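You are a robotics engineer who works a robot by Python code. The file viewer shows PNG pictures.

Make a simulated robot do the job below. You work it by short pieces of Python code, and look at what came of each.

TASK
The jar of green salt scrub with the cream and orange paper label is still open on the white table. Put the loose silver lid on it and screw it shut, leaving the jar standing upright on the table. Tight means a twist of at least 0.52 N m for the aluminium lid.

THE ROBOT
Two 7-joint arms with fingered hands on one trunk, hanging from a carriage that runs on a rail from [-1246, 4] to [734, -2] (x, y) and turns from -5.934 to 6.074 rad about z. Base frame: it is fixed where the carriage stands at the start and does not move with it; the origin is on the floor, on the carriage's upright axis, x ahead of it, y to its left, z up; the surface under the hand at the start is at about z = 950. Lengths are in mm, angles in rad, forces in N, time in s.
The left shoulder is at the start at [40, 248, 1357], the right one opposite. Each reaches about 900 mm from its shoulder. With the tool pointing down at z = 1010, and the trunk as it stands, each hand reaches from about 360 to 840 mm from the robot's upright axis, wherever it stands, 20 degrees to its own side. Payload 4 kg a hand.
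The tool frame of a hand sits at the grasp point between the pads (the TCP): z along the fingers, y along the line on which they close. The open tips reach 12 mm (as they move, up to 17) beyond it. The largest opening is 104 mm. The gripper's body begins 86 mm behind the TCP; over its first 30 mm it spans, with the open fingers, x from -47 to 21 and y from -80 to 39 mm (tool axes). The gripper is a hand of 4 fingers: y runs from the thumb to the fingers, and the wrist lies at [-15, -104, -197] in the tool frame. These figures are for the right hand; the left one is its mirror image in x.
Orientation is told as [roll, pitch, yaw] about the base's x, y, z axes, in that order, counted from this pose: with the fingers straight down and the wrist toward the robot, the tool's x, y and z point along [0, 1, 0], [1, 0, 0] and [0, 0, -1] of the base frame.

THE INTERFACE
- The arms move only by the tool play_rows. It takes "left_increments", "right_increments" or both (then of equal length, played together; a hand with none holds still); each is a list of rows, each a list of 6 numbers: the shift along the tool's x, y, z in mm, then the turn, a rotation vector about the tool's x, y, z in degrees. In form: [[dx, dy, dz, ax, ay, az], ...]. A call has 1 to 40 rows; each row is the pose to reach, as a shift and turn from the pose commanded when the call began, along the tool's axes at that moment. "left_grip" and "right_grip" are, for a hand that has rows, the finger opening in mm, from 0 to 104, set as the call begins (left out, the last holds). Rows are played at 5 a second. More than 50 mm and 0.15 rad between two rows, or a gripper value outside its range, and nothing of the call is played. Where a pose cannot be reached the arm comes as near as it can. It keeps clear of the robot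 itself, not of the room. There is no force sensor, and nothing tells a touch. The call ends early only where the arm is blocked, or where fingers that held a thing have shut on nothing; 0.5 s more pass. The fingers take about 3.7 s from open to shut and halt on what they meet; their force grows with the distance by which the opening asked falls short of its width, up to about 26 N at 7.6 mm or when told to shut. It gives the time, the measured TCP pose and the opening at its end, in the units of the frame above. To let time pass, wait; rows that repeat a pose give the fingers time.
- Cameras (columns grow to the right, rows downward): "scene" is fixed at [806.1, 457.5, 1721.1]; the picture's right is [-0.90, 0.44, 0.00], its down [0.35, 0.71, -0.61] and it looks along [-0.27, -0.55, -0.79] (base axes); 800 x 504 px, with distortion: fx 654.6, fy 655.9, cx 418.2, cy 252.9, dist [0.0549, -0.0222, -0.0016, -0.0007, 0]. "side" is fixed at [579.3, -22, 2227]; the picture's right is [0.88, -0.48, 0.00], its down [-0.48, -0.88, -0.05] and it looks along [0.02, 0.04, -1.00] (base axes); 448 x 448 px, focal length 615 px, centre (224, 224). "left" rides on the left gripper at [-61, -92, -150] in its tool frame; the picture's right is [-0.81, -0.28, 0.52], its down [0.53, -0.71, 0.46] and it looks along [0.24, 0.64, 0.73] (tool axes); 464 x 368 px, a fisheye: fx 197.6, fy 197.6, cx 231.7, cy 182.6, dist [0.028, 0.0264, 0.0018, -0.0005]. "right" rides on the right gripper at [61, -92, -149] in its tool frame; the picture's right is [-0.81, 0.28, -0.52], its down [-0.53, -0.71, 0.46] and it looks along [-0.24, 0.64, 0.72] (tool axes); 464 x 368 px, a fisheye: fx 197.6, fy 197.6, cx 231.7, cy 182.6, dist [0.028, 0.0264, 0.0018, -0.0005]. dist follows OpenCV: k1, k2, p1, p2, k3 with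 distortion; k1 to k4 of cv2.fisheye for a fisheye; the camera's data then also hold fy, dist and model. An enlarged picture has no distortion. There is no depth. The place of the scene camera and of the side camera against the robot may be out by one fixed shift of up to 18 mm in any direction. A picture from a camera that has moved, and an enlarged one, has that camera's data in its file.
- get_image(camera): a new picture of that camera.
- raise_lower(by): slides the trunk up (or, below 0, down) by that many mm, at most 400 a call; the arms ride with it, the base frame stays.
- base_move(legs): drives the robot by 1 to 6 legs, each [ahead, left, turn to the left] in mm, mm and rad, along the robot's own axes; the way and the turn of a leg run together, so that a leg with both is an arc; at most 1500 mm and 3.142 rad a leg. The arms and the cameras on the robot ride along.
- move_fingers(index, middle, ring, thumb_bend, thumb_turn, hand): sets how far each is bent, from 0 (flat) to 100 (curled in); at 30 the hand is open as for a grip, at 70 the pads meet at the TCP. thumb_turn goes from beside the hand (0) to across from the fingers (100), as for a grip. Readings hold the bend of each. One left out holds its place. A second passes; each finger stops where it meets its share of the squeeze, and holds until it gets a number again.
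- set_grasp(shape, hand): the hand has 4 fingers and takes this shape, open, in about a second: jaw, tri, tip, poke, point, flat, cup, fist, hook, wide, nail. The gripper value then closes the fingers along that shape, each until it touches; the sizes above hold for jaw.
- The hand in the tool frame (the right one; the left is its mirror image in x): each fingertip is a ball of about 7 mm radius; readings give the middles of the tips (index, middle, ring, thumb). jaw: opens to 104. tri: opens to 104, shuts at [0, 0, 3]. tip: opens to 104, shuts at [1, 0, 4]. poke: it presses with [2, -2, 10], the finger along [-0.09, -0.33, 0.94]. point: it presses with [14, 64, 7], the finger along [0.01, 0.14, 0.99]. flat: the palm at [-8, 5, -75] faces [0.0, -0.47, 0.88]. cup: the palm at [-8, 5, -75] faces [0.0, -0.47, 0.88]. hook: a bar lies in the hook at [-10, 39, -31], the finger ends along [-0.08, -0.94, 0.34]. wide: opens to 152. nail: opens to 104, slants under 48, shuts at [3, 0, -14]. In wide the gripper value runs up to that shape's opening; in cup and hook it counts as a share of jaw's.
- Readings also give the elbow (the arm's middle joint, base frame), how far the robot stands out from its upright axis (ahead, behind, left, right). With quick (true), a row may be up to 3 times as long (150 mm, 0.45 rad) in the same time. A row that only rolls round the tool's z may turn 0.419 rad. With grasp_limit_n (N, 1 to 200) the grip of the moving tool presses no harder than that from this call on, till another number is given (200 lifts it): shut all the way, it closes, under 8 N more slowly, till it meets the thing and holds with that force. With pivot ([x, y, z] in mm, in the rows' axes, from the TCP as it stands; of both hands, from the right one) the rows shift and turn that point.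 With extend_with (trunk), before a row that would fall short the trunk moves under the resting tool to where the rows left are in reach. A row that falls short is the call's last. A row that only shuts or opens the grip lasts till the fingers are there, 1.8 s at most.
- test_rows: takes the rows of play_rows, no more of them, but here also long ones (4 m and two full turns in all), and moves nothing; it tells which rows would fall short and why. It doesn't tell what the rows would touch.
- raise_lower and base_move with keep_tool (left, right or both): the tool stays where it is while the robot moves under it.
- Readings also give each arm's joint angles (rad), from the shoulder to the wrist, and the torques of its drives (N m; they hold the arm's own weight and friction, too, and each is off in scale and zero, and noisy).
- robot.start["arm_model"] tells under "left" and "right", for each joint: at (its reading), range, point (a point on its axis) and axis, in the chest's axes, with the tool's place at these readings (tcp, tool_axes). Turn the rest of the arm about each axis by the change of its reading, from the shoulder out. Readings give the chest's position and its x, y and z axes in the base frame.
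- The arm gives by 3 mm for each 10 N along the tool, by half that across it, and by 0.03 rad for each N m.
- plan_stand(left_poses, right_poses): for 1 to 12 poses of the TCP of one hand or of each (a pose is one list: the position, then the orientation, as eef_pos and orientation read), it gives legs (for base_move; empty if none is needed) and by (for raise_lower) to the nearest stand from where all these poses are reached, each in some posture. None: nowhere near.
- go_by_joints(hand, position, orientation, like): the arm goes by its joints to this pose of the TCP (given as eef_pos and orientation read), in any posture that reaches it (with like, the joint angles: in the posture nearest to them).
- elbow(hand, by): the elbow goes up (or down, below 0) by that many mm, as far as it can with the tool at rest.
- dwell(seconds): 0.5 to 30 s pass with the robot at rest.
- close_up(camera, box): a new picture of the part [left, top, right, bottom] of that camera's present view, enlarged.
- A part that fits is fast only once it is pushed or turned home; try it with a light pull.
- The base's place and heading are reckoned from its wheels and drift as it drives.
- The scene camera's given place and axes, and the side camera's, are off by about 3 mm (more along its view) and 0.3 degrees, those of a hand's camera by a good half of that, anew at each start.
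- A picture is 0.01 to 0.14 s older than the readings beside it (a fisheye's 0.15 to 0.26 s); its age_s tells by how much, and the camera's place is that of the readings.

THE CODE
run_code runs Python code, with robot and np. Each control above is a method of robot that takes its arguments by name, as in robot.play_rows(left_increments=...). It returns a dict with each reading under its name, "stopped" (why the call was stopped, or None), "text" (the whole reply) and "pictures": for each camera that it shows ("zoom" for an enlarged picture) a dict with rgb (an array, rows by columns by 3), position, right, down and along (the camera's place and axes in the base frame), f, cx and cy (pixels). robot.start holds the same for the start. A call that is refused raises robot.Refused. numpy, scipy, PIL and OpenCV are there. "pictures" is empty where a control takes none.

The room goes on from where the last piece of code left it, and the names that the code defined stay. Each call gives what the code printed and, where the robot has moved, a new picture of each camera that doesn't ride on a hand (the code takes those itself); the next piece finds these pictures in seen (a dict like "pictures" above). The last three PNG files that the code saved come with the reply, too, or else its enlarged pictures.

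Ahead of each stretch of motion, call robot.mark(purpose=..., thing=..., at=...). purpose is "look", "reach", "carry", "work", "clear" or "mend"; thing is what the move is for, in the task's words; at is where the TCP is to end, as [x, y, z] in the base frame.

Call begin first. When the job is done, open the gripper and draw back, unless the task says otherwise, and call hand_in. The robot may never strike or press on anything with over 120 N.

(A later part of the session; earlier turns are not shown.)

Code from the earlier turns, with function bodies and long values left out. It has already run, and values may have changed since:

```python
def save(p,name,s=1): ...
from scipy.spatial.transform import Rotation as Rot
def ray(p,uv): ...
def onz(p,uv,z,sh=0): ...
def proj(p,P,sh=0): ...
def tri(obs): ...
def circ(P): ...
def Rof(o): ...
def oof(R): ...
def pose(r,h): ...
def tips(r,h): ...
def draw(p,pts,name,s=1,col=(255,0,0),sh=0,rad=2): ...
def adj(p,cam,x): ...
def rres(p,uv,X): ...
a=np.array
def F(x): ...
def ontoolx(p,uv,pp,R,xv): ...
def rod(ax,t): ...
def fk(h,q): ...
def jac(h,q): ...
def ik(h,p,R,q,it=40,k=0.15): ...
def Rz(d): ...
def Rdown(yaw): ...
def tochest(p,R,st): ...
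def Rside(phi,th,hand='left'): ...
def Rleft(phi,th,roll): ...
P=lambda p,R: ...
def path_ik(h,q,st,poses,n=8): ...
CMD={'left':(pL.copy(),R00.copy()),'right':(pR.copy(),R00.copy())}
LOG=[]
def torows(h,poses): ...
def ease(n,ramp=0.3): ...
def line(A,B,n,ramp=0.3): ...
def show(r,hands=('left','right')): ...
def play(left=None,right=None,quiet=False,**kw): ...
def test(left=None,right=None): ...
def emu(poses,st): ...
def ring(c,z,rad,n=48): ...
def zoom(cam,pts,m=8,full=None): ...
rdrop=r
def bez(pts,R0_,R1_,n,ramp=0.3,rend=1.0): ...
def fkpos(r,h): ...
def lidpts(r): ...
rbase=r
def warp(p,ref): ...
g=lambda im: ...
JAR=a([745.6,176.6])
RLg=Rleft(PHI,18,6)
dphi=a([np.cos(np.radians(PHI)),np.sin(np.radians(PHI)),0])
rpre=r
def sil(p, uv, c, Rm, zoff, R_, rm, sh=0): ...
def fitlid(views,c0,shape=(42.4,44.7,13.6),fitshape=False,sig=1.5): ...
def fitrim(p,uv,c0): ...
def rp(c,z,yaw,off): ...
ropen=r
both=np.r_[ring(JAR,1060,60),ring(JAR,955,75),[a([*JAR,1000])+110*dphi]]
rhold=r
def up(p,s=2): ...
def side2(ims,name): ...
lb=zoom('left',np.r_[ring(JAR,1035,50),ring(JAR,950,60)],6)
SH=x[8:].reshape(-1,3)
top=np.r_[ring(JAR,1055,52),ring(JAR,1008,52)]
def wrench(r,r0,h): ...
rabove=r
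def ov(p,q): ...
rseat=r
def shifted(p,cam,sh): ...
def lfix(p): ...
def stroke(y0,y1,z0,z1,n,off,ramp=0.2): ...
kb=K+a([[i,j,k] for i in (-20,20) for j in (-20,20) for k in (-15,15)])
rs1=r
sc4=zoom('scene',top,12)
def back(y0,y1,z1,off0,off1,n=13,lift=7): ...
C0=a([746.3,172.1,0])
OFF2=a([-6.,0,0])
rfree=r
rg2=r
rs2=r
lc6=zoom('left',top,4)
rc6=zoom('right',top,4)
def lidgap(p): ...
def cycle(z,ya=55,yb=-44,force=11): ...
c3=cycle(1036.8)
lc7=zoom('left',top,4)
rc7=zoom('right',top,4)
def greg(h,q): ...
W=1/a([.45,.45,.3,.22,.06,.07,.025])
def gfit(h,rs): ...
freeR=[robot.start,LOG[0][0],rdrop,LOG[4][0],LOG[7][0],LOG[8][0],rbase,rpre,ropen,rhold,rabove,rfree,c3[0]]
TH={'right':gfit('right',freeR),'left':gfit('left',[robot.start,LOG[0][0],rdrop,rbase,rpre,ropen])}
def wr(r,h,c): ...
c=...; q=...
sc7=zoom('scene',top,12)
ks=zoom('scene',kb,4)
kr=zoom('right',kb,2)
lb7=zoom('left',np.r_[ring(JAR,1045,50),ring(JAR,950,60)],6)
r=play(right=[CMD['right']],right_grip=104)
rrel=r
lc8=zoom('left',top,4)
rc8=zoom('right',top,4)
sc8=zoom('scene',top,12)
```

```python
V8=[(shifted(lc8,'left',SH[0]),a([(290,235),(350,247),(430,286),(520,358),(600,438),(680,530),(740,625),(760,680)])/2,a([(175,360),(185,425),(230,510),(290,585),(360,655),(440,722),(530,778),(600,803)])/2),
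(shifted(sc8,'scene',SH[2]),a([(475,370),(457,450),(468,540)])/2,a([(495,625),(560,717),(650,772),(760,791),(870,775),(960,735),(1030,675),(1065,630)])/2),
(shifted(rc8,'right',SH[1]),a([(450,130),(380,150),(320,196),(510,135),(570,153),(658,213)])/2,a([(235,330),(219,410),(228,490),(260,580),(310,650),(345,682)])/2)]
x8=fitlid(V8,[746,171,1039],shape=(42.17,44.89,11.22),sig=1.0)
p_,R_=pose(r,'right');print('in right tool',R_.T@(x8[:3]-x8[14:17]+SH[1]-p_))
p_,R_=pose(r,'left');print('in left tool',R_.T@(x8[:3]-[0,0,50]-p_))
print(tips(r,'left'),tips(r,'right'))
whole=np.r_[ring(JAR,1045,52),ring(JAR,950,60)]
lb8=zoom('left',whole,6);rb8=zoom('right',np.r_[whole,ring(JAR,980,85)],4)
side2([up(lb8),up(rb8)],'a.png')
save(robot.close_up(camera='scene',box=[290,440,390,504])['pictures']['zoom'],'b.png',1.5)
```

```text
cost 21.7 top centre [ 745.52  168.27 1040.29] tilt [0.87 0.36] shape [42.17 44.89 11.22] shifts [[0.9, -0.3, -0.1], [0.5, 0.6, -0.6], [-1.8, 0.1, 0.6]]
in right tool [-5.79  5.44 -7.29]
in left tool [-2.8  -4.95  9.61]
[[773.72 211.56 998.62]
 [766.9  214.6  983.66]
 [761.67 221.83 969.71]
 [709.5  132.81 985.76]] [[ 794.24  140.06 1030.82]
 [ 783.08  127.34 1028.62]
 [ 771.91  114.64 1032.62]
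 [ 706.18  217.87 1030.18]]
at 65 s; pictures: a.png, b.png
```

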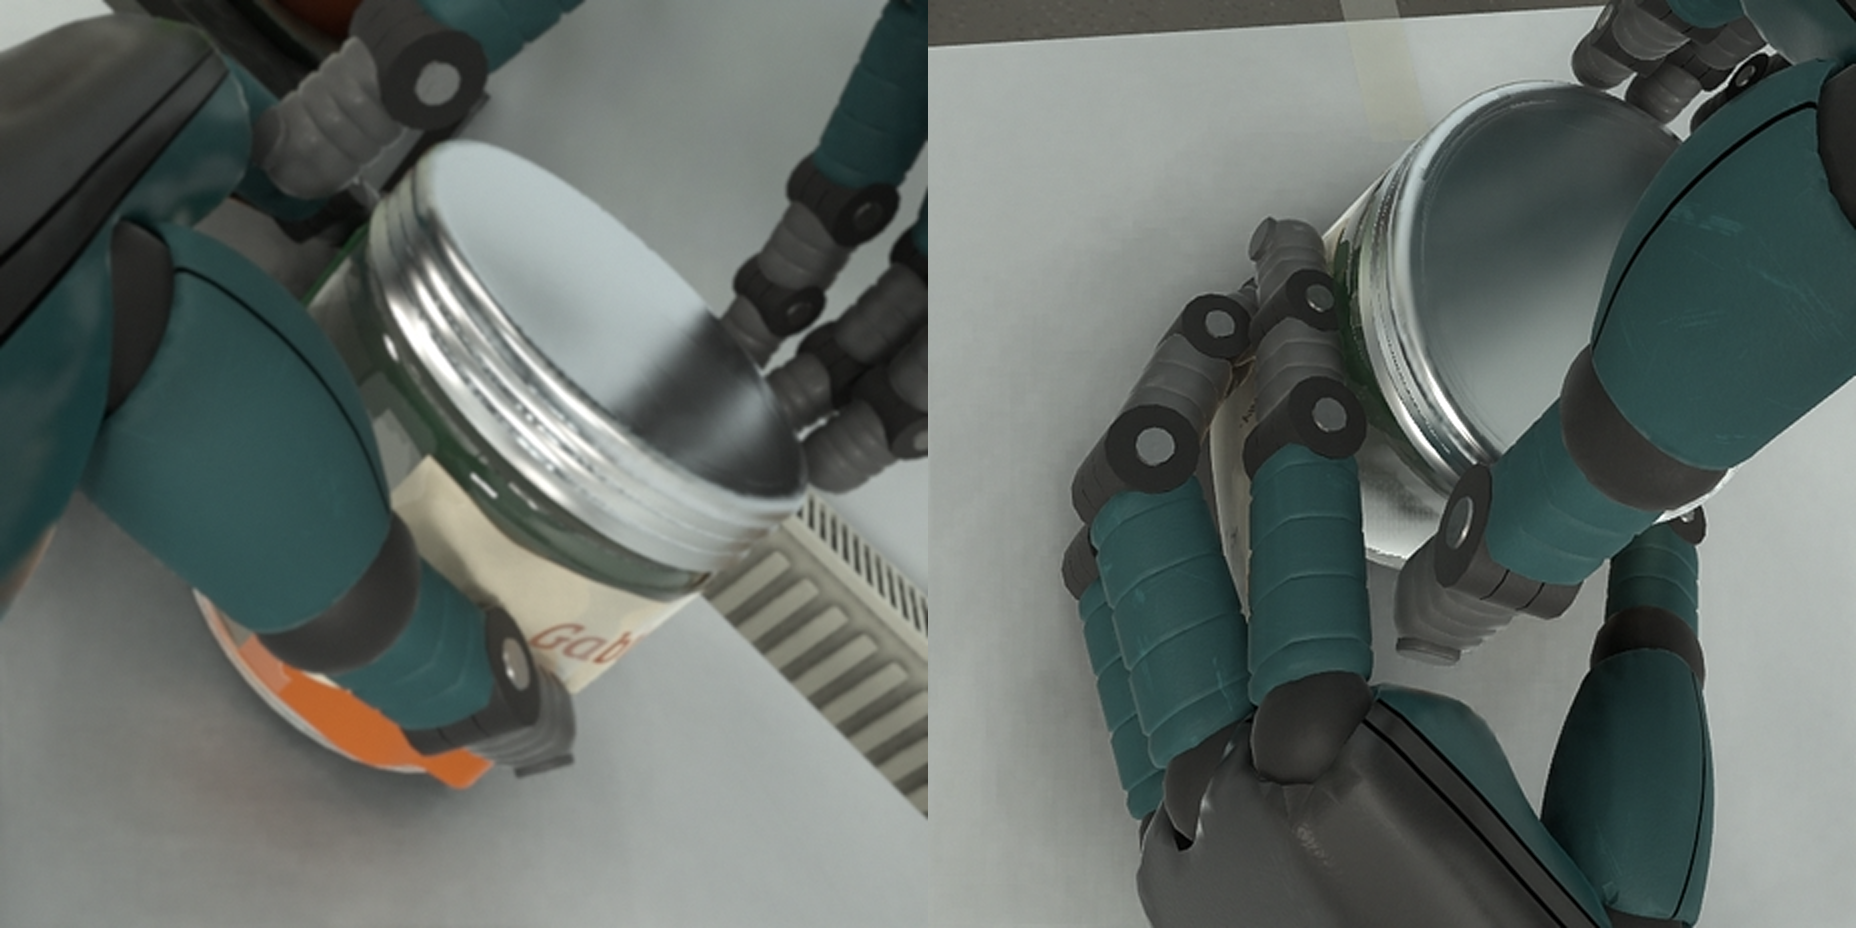

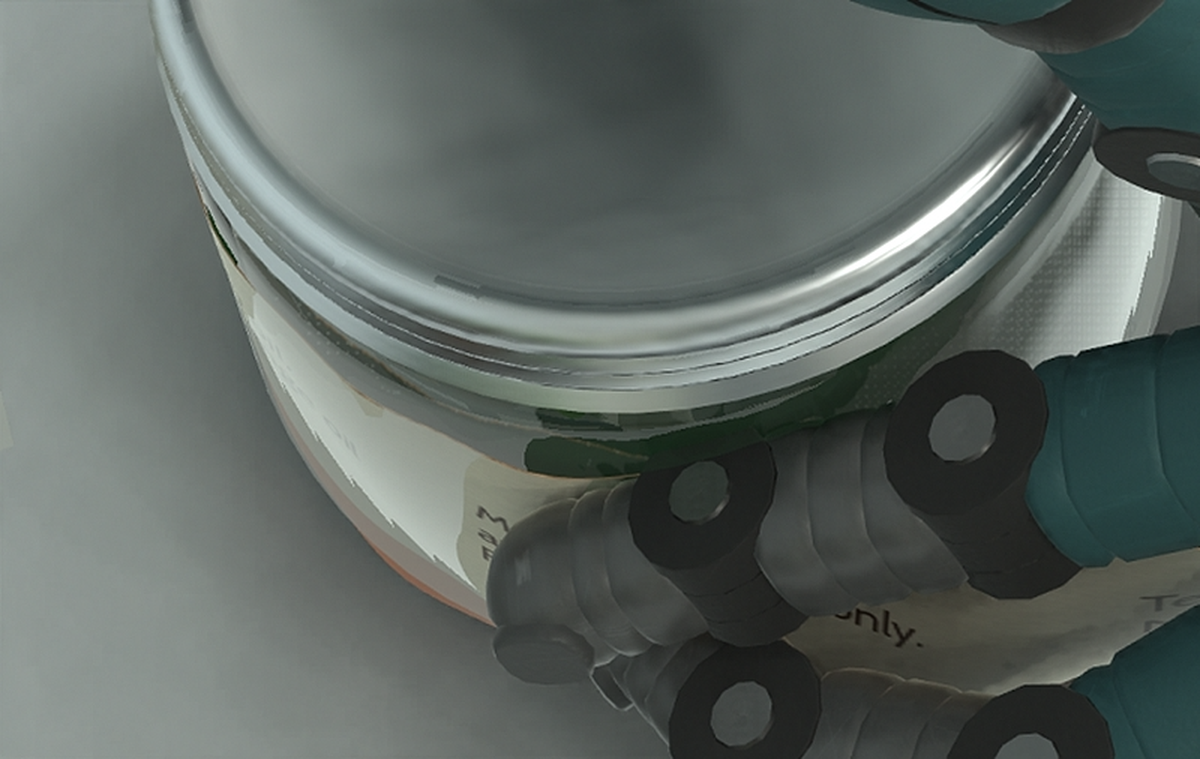

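```python
C0=a([745.2,167.3,0])
pb=back(-44,48,1035.0,OFF2,OFF2,lift=8)[1:]
ylat=a([dphi[1],-dphi[0],0])
pLg2=CMD['left'][0]-7.5*dphi-3*ylat+[0,0,-5]
pl=[CMD['left']]*7+line(CMD['left'],(pLg2,RLg),6)
assert 'every row' in test(left=pl,right=pb)
robot.mark(purpose='reach',thing='silver lid and jar',at=[float(v) for v in pb[-1][0]])
r=play(left=pl,right=pb,left_grip=112);rfree2=r
lb9=zoom('left',whole,6);rb9=zoom('right',np.r_[whole,ring(JAR,980,85)],4)
side2([up(lb9),up(rb9)],'a.png')
save(zoom('scene',both,5),'b.png',1.5);save(zoom('side',both,5),'c.png',2)
```

```text
every row is in reach
left fingertips at the last pose, as now bent (base frame): [[781.0, 206.0, 994.0], [773.0, 207.0, 978.0], [768.0, 215.0, 964.0], [716.0, 126.0, 979.0]]
right fingertips at the last pose, as now bent (base frame): [[774.0, 219.0, 1033.0], [788.0, 209.0, 1030.0], [801.0, 198.0, 1034.0], [701.0, 128.0, 1032.0]]
t 70.3 stopped None chest [217.5, -0.8, 1354.5]
left [746.3 169.8 984.8] rpy [-71.85  -5.56  53.97] err [-1.77 -1.52  0.3 ] rot err(mrad) [-1.49  2.33 -2.82] w 114.1 bend [27.0, 28.0, 27.0, 38.0, 97.0]
   tips [[-6.4, 65.2, -1.0], [11.3, 63.3, 1.8], [27.3, 64.5, -2.2], [0.1, -62.7, -0.5]] elbow [185.8, 280.0, 1032.3]
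   q [0.11, 0.115, -0.731, 1.618, -0.749, -0.398, 2.229] tau [11.11, -5.04, 1.36, 7.93, -0.12, 0.4, -0.02]
right [ 739.7  172.9 1035. ] rpy [ 0.29  0.23 48.01] err [-1.04  1.59  0.  ] rot err(mrad) [0.37 6.39 0.23] w 96.3 bend [32.0, 30.0, 30.0, 33.0, 97.0]
   tips [[5.7, 58.5, 1.7], [-11.2, 59.3, 3.9], [-28.1, 60.1, -0.1], [0.5, -58.9, 2.1]] elbow [691.4, -234.7, 1373.2]
   q [1.688, 0.667, -2.04, 1.897, -2.271, 0.824, -1.911] tau [15.62, -0.87, 10.77, -0.52, -0.38, 0.02, -0.1]
at 73 s; pictures: scene, side, a.png, b.png, c.png
```

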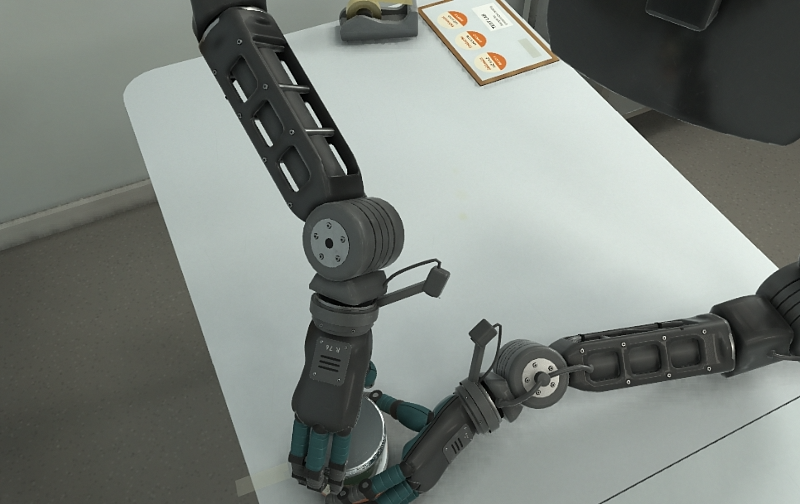

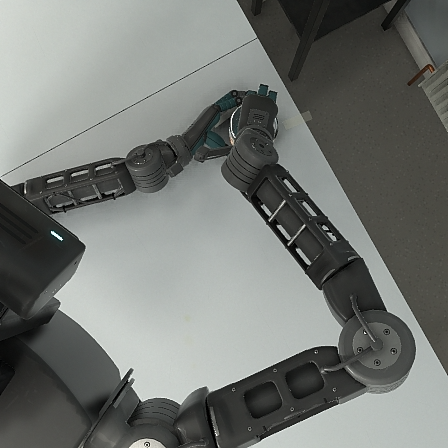

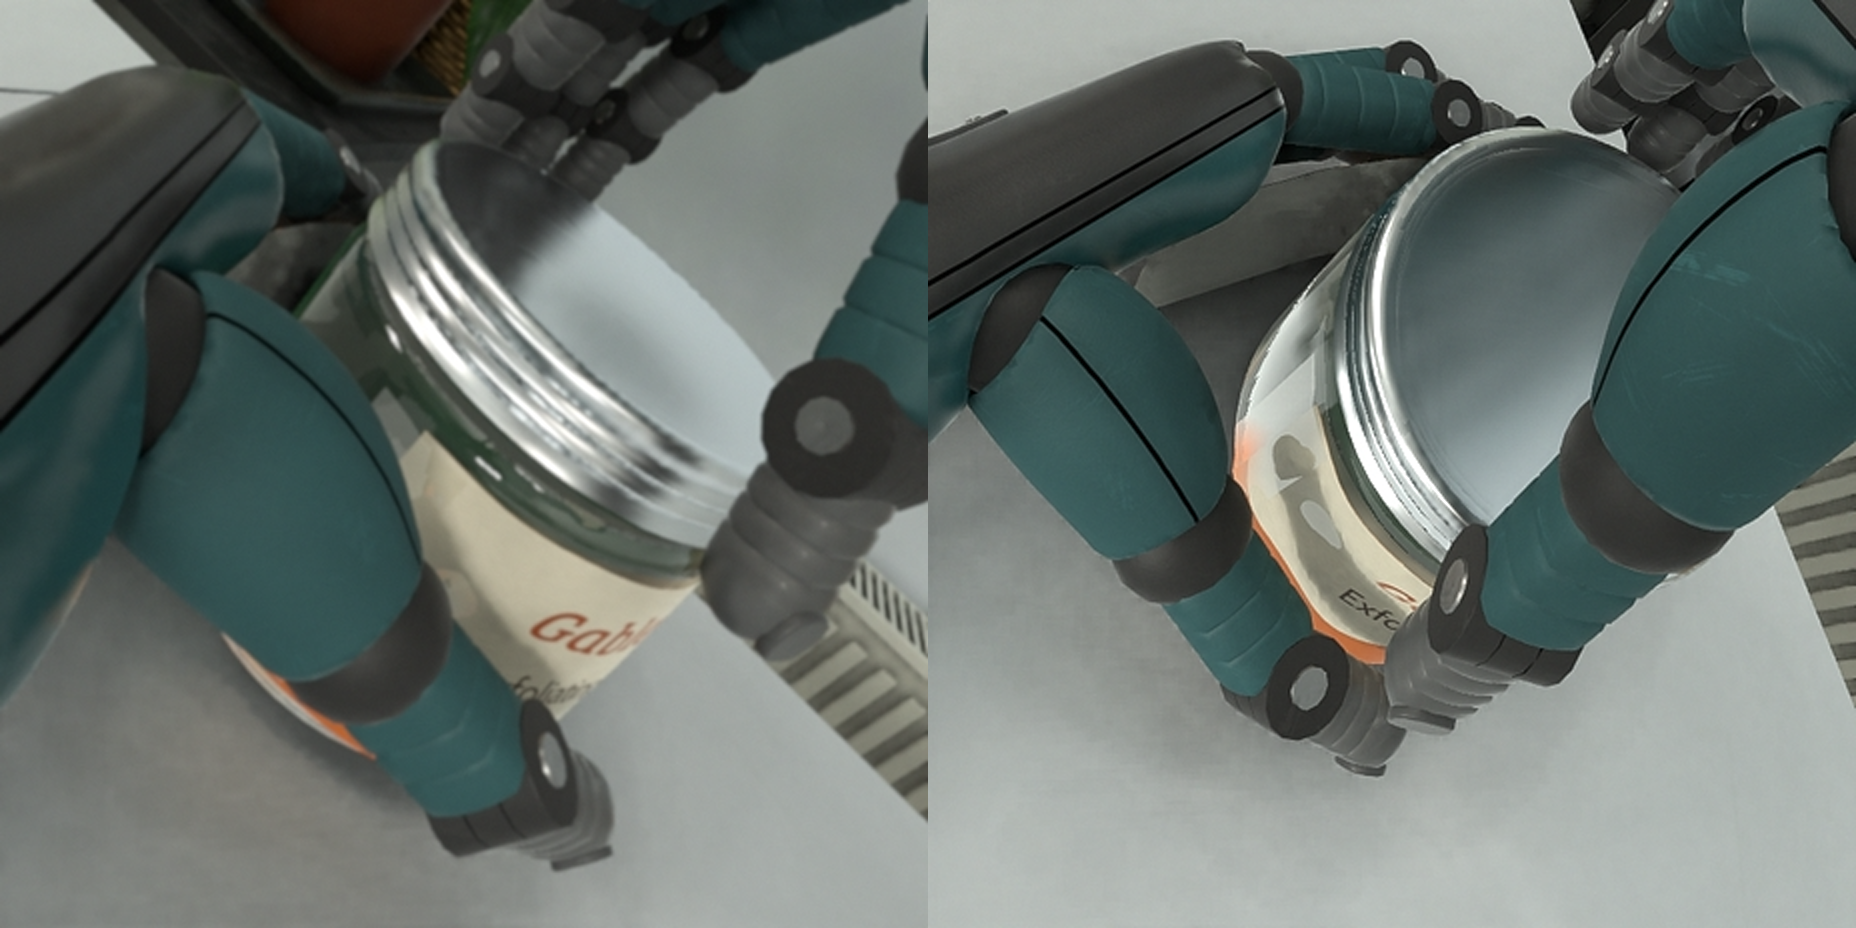

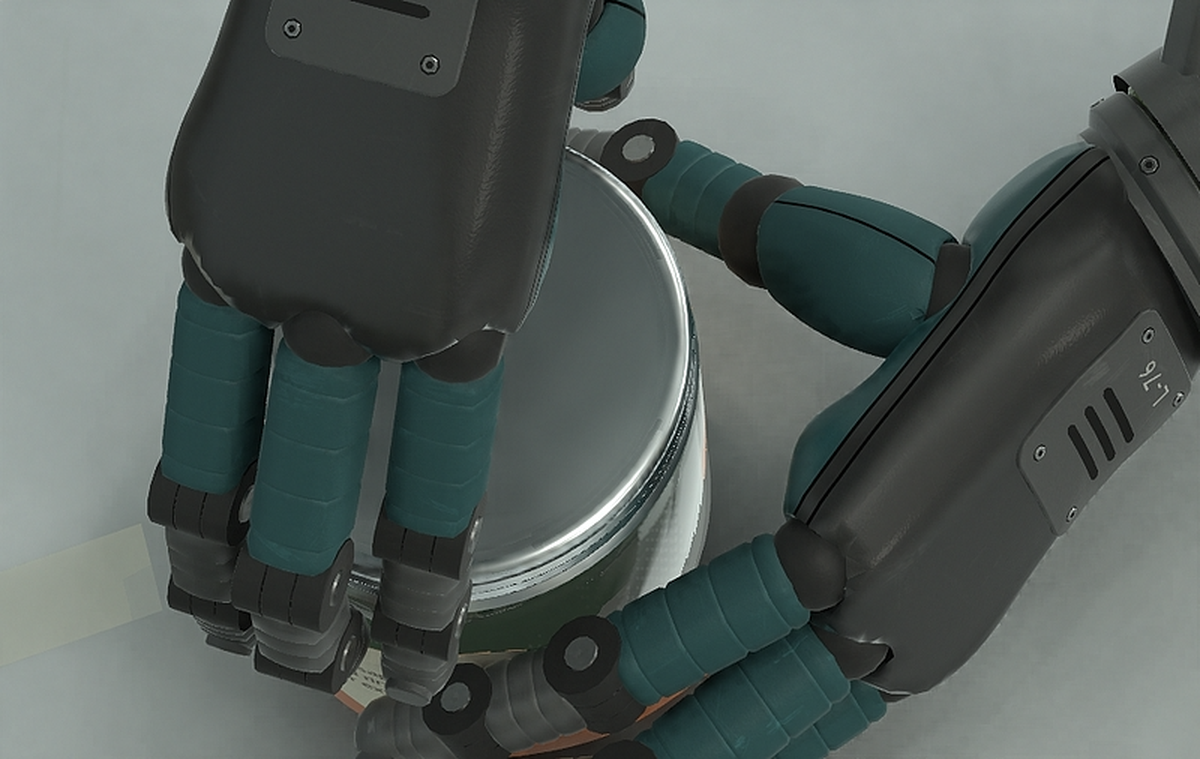

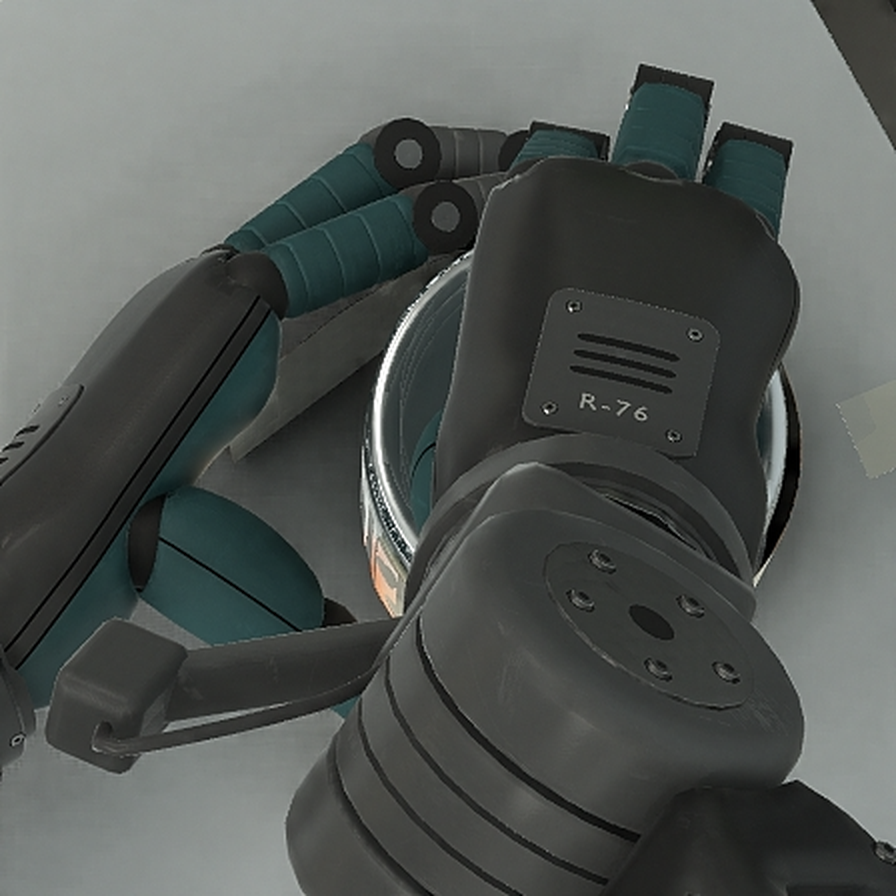

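```python
robot.mark(purpose='work',thing='silver lid',at=[float(v) for v in rp(C0,1035,25,OFF2)[0]])
r=play(left=[CMD['left']]*3,right=[CMD['right']]*3,left_grip=0,right_grip=0,grasp_limit_n=200);rg4=r
freeR+= [rrel,rfree2];TH={'right':gfit('right',freeR),'left':gfit('left',[robot.start,LOG[0][0],rdrop,rbase,rpre,ropen,rfree2])}
cc=[745.5,168.5,1036]
print('R',wr(r,'right',cc)[0],'L',wr(r,'left',cc)[0])
lb10=zoom('left',whole,6);rb10=zoom('right',np.r_[whole,ring(JAR,980,85)],4);sb10=zoom('scene',both,5)
side2([up(lb10),up(rb10)],'a.png');side2([up(ov(lb9,lb10)),up(ov(rb9,rb10))],'b.png');save(sb10,'c.png',1.5)
```

```text
t 76.1 stopped None chest [217.4, -0.9, 1354.6]
left [746.1 170.3 985.2] rpy [-71.79  -5.56  54.09] err [-1.97 -1.02  0.7 ] rot err(mrad) [-0.91  3.14 -0.72] w 90.9 bend [35.0, 37.0, 40.0, 34.0, 98.0]
   tips [[-5.2, 52.2, 3.9], [11.1, 49.9, 3.2], [26.7, 46.4, 0.3], [-0.9, -53.8, 3.8]] elbow [184.8, 281.3, 1034.0]
   q [0.112, 0.119, -0.731, 1.62, -0.744, -0.401, 2.227] tau [11.03, -5.88, 0.92, 8.08, -0.25, 0.62, -0.04]
right [ 740.   172.5 1034.8] rpy [ 0.11  0.17 47.84] err [-0.74  1.19 -0.2 ] rot err(mrad) [-0.89  3.49 -2.76] w 84.2 bend [39.0, 37.0, 39.0, 41.0, 99.0]
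   tips [[7.1, 46.7, 4.1], [-12.3, 49.6, 3.8], [-28.0, 48.5, -0.4], [0.3, -46.5, 4.4]] elbow [691.4, -234.7, 1373.2]
   q [1.688, 0.667, -2.04, 1.895, -2.269, 0.827, -1.909] tau [15.62, -2.67, 11.67, 0.84, -0.24, -0.62, -0.08]
right [24.57 23.95 -0.03  0.63  2.99 -1.36 -0.72  1.22 -0.48  0.13  0.12 -0.13] [0.43 0.42 0.18 0.19 0.07 0.07 0.04]
left [31.52 21.33 -0.08  0.51  0.56  1.04 -0.54  0.13 -0.07  0.07 -0.    0.03] [0.37 0.18 0.21 0.17 0.07 0.04 0.01]
R [-3.33  2.35  0.53 -0.07 -0.38 -0.16] L [ 3.08 -2.48 -0.76 -0.05 -0.35  0.34]
at 76 s; pictures: scene, side, a.png, b.png, c.png
```

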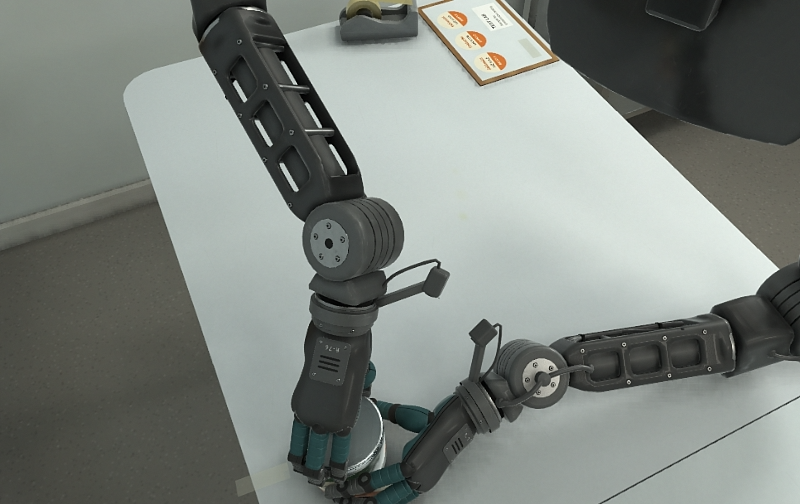

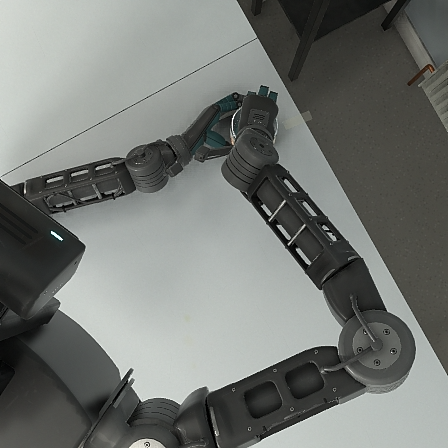

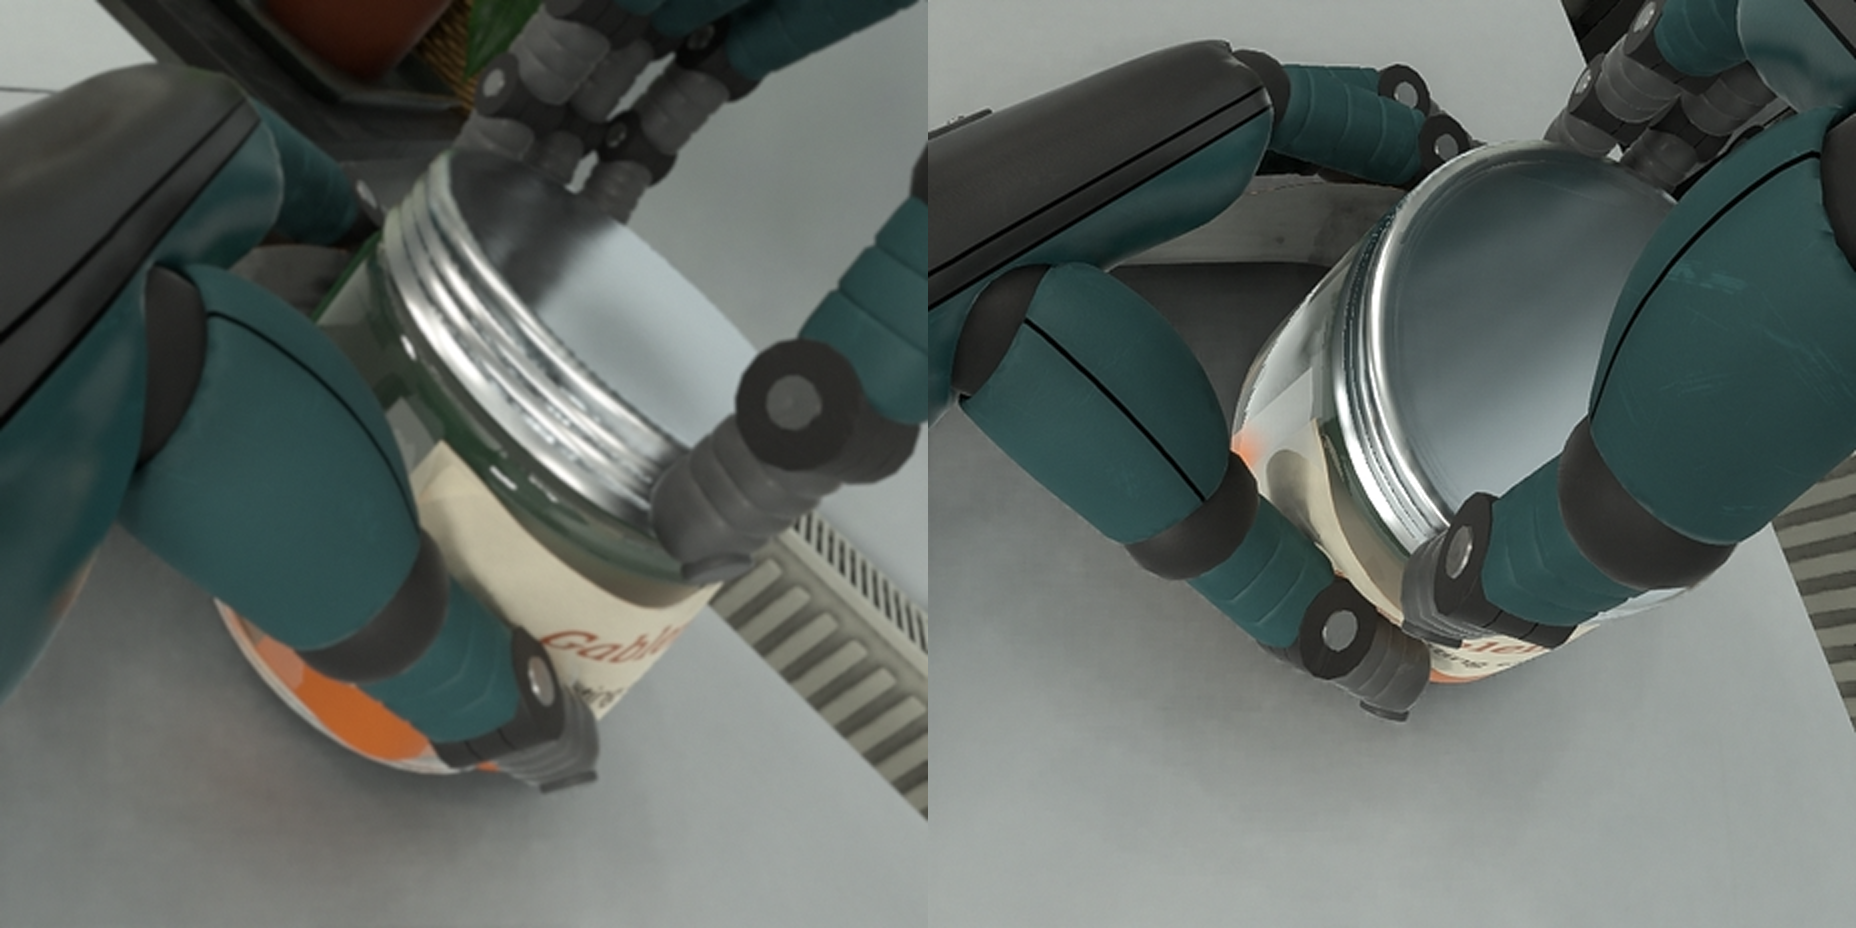

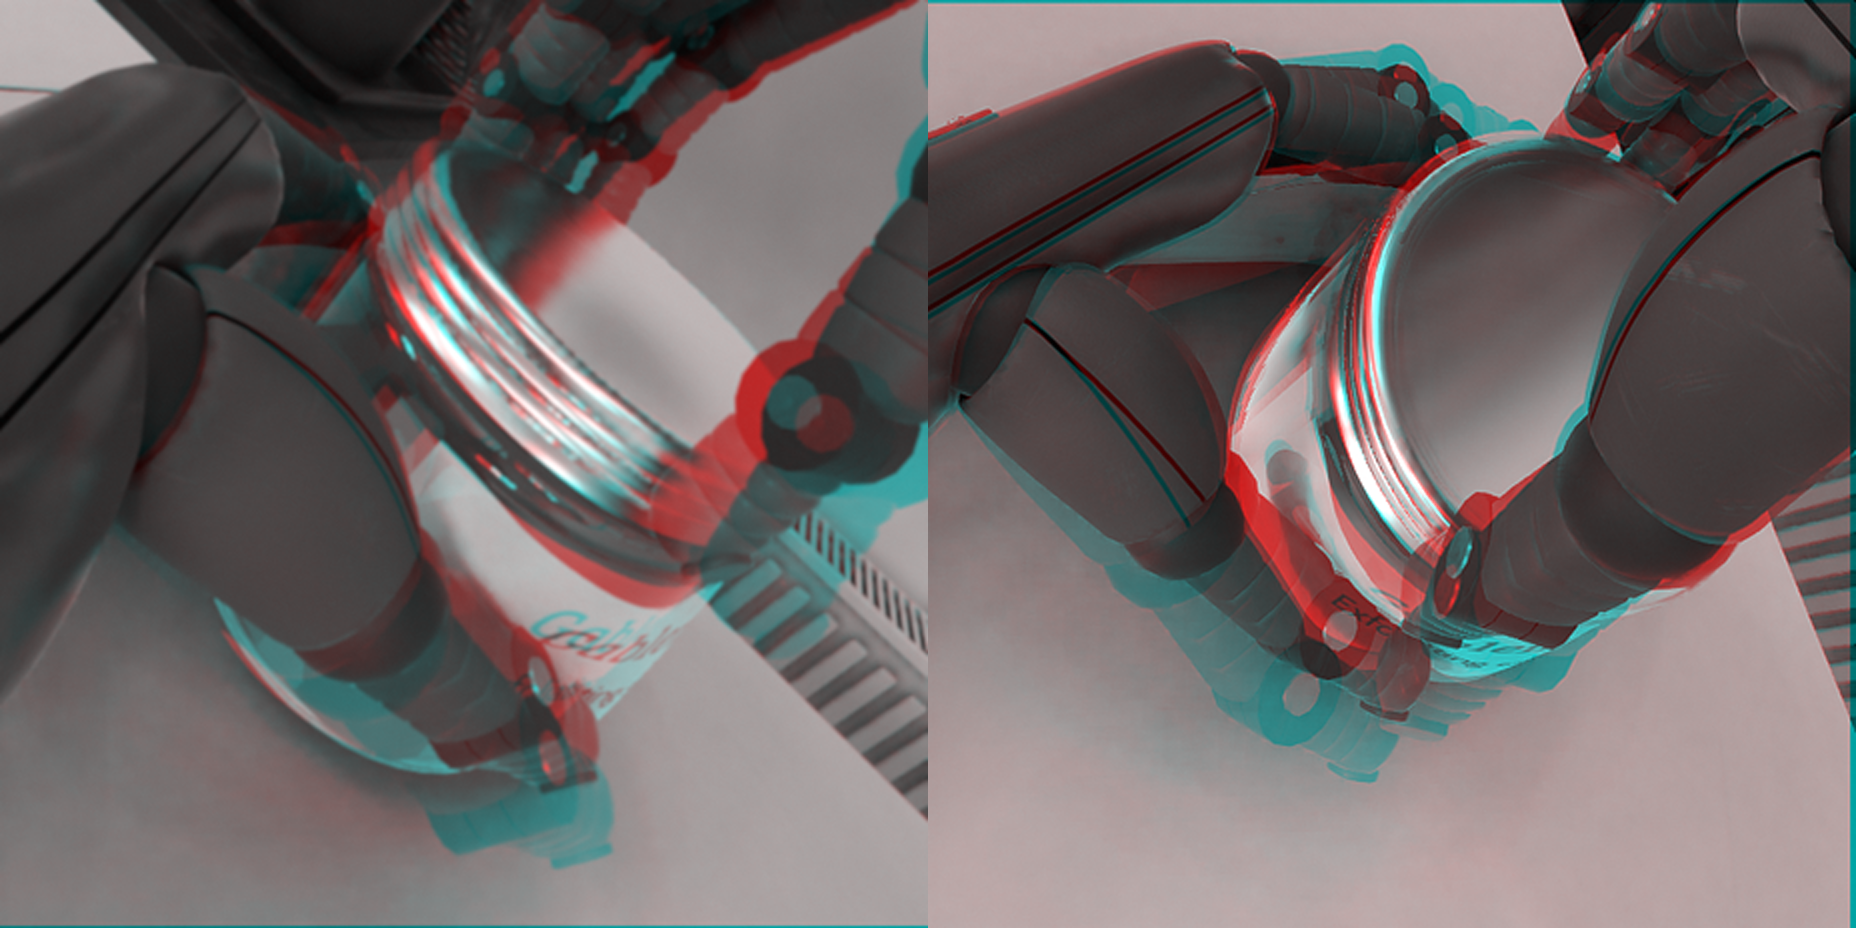

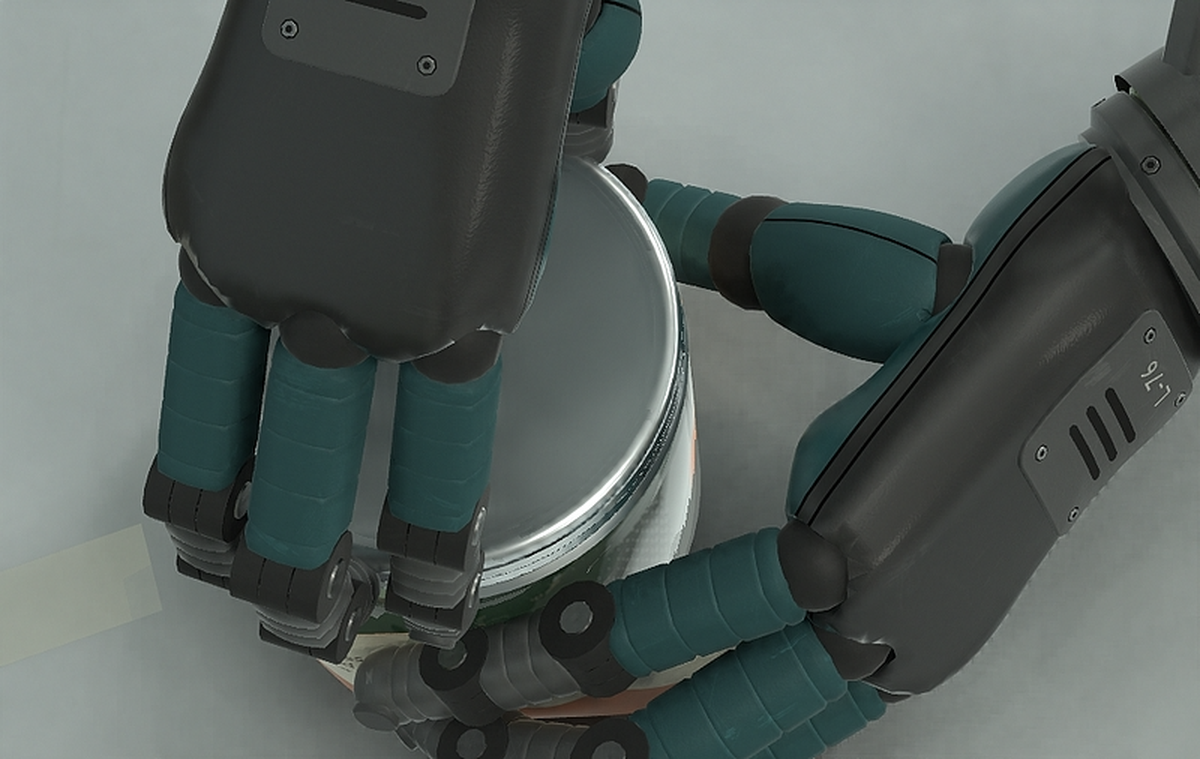

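```python
OFF3=a([-7.5,0,0]);C0=CMD['right'][0]+Rdown(48)@OFF3;yaw=48;cc=[746.5,167,1036]
def give(r):
    er=Rot.from_matrix(pose(r,'right')[1]@CMD['right'][1].T).as_rotvec()[2];el=Rot.from_matrix(pose(r,'left')[1]@CMD['left'][1].T).as_rotvec()[2]
    return er/.03,-(el+.0025)/.03
TL_=[]
def tighten(d,n=2):
    global yaw,r
    z=CMD['right'][0][2]
    r=play(right=stroke(yaw,yaw-d,z,z-d*.011,n,OFF3),quiet=True);yaw-=d
    gr,gl=give(r);w1=wr(r,'right',cc)[0];w2=wr(r,'left',cc)[0];TL_.append(r)
    print(yaw,'give R %.2f L %.2f'%(gr,gl),'R',w1,'L',w2,r['right_grip_width'],r['left_grip_width'],r['stopped'])
    return np.median([gr,gl,-w1[5]])
for i in range(3):
    if tighten(7)>0.8 or r['stopped']: break
show(r)
lb11=zoom('left',whole,6);rb11=zoom('right',np.r_[whole,ring(JAR,980,85)],4);sb11=zoom('scene',both,5)
side2([up(lb11),up(rb11)],'a.png');side2([up(ov(lb10,lb11)),up(ov(rb10,rb11))],'b.png');save(sb11,'c.png',1.5)
```

```text
41 give R 0.28 L 0.20 R [-0.51  4.75  0.17 -0.92  0.28 -0.48] L [ 3.39 -0.42 -0.95  0.01 -0.11 -0.03] 84.1 90.8 None
34 give R 0.59 L 0.57 R [-3.07  3.49  0.21 -0.42  0.   -0.7 ] L [ 3.63 -1.8  -1.28  0.08 -0.06  0.54] 83.3 90.9 None
27 give R 0.66 L 0.57 R [-1.34 -1.26 -1.7  -0.65 -0.03 -0.69] L [ 2.6   2.19 -3.01  0.11 -0.75  0.58] 75.7 90.1 None
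t 78.7 stopped None chest [218.4, -0.9, 1356.3]
left [746.  168.7 985.1] rpy [-71.73  -5.44  53.  ] err [-2.07 -2.62  0.6 ] rot err(mrad) [ -1.9    5.14 -19.62] w 90.1 bend [35.0, 39.0, 41.0, 34.0, 98.0]
   tips [[-6.1, 51.5, 4.8], [10.4, 46.6, 4.1], [26.7, 46.4, 0.3], [0.1, -53.1, 3.4]] elbow [186.9, 284.1, 1035.4]
   q [0.122, 0.129, -0.744, 1.616, -0.723, -0.393, 2.224] tau [10.63, -3.7, 4.01, 6.66, -0.44, -0.42, 0.03]
right [ 742.5  176.5 1036.2] rpy [ 0.29 -0.46 28.13] err [-0.41  3.52  1.43] rot err(mrad) [ 8.13 -4.78 19.78] w 75.7 bend [42.0, 37.0, 38.0, 45.0, 96.0]
   tips [[4.7, 43.4, 3.7], [-10.5, 49.8, 3.7], [-28.7, 49.5, -0.3], [6.4, -41.0, 3.4]] elbow [692.9, -213.2, 1365.6]
   q [1.653, 0.59, -2.002, 1.895, -2.346, 1.093, -1.539] tau [14.38, -0.22, 8.63, -0.53, 0.37, 1.12, 0.02]
at 79 s; pictures: scene, side, a.png, b.png, c.png
```

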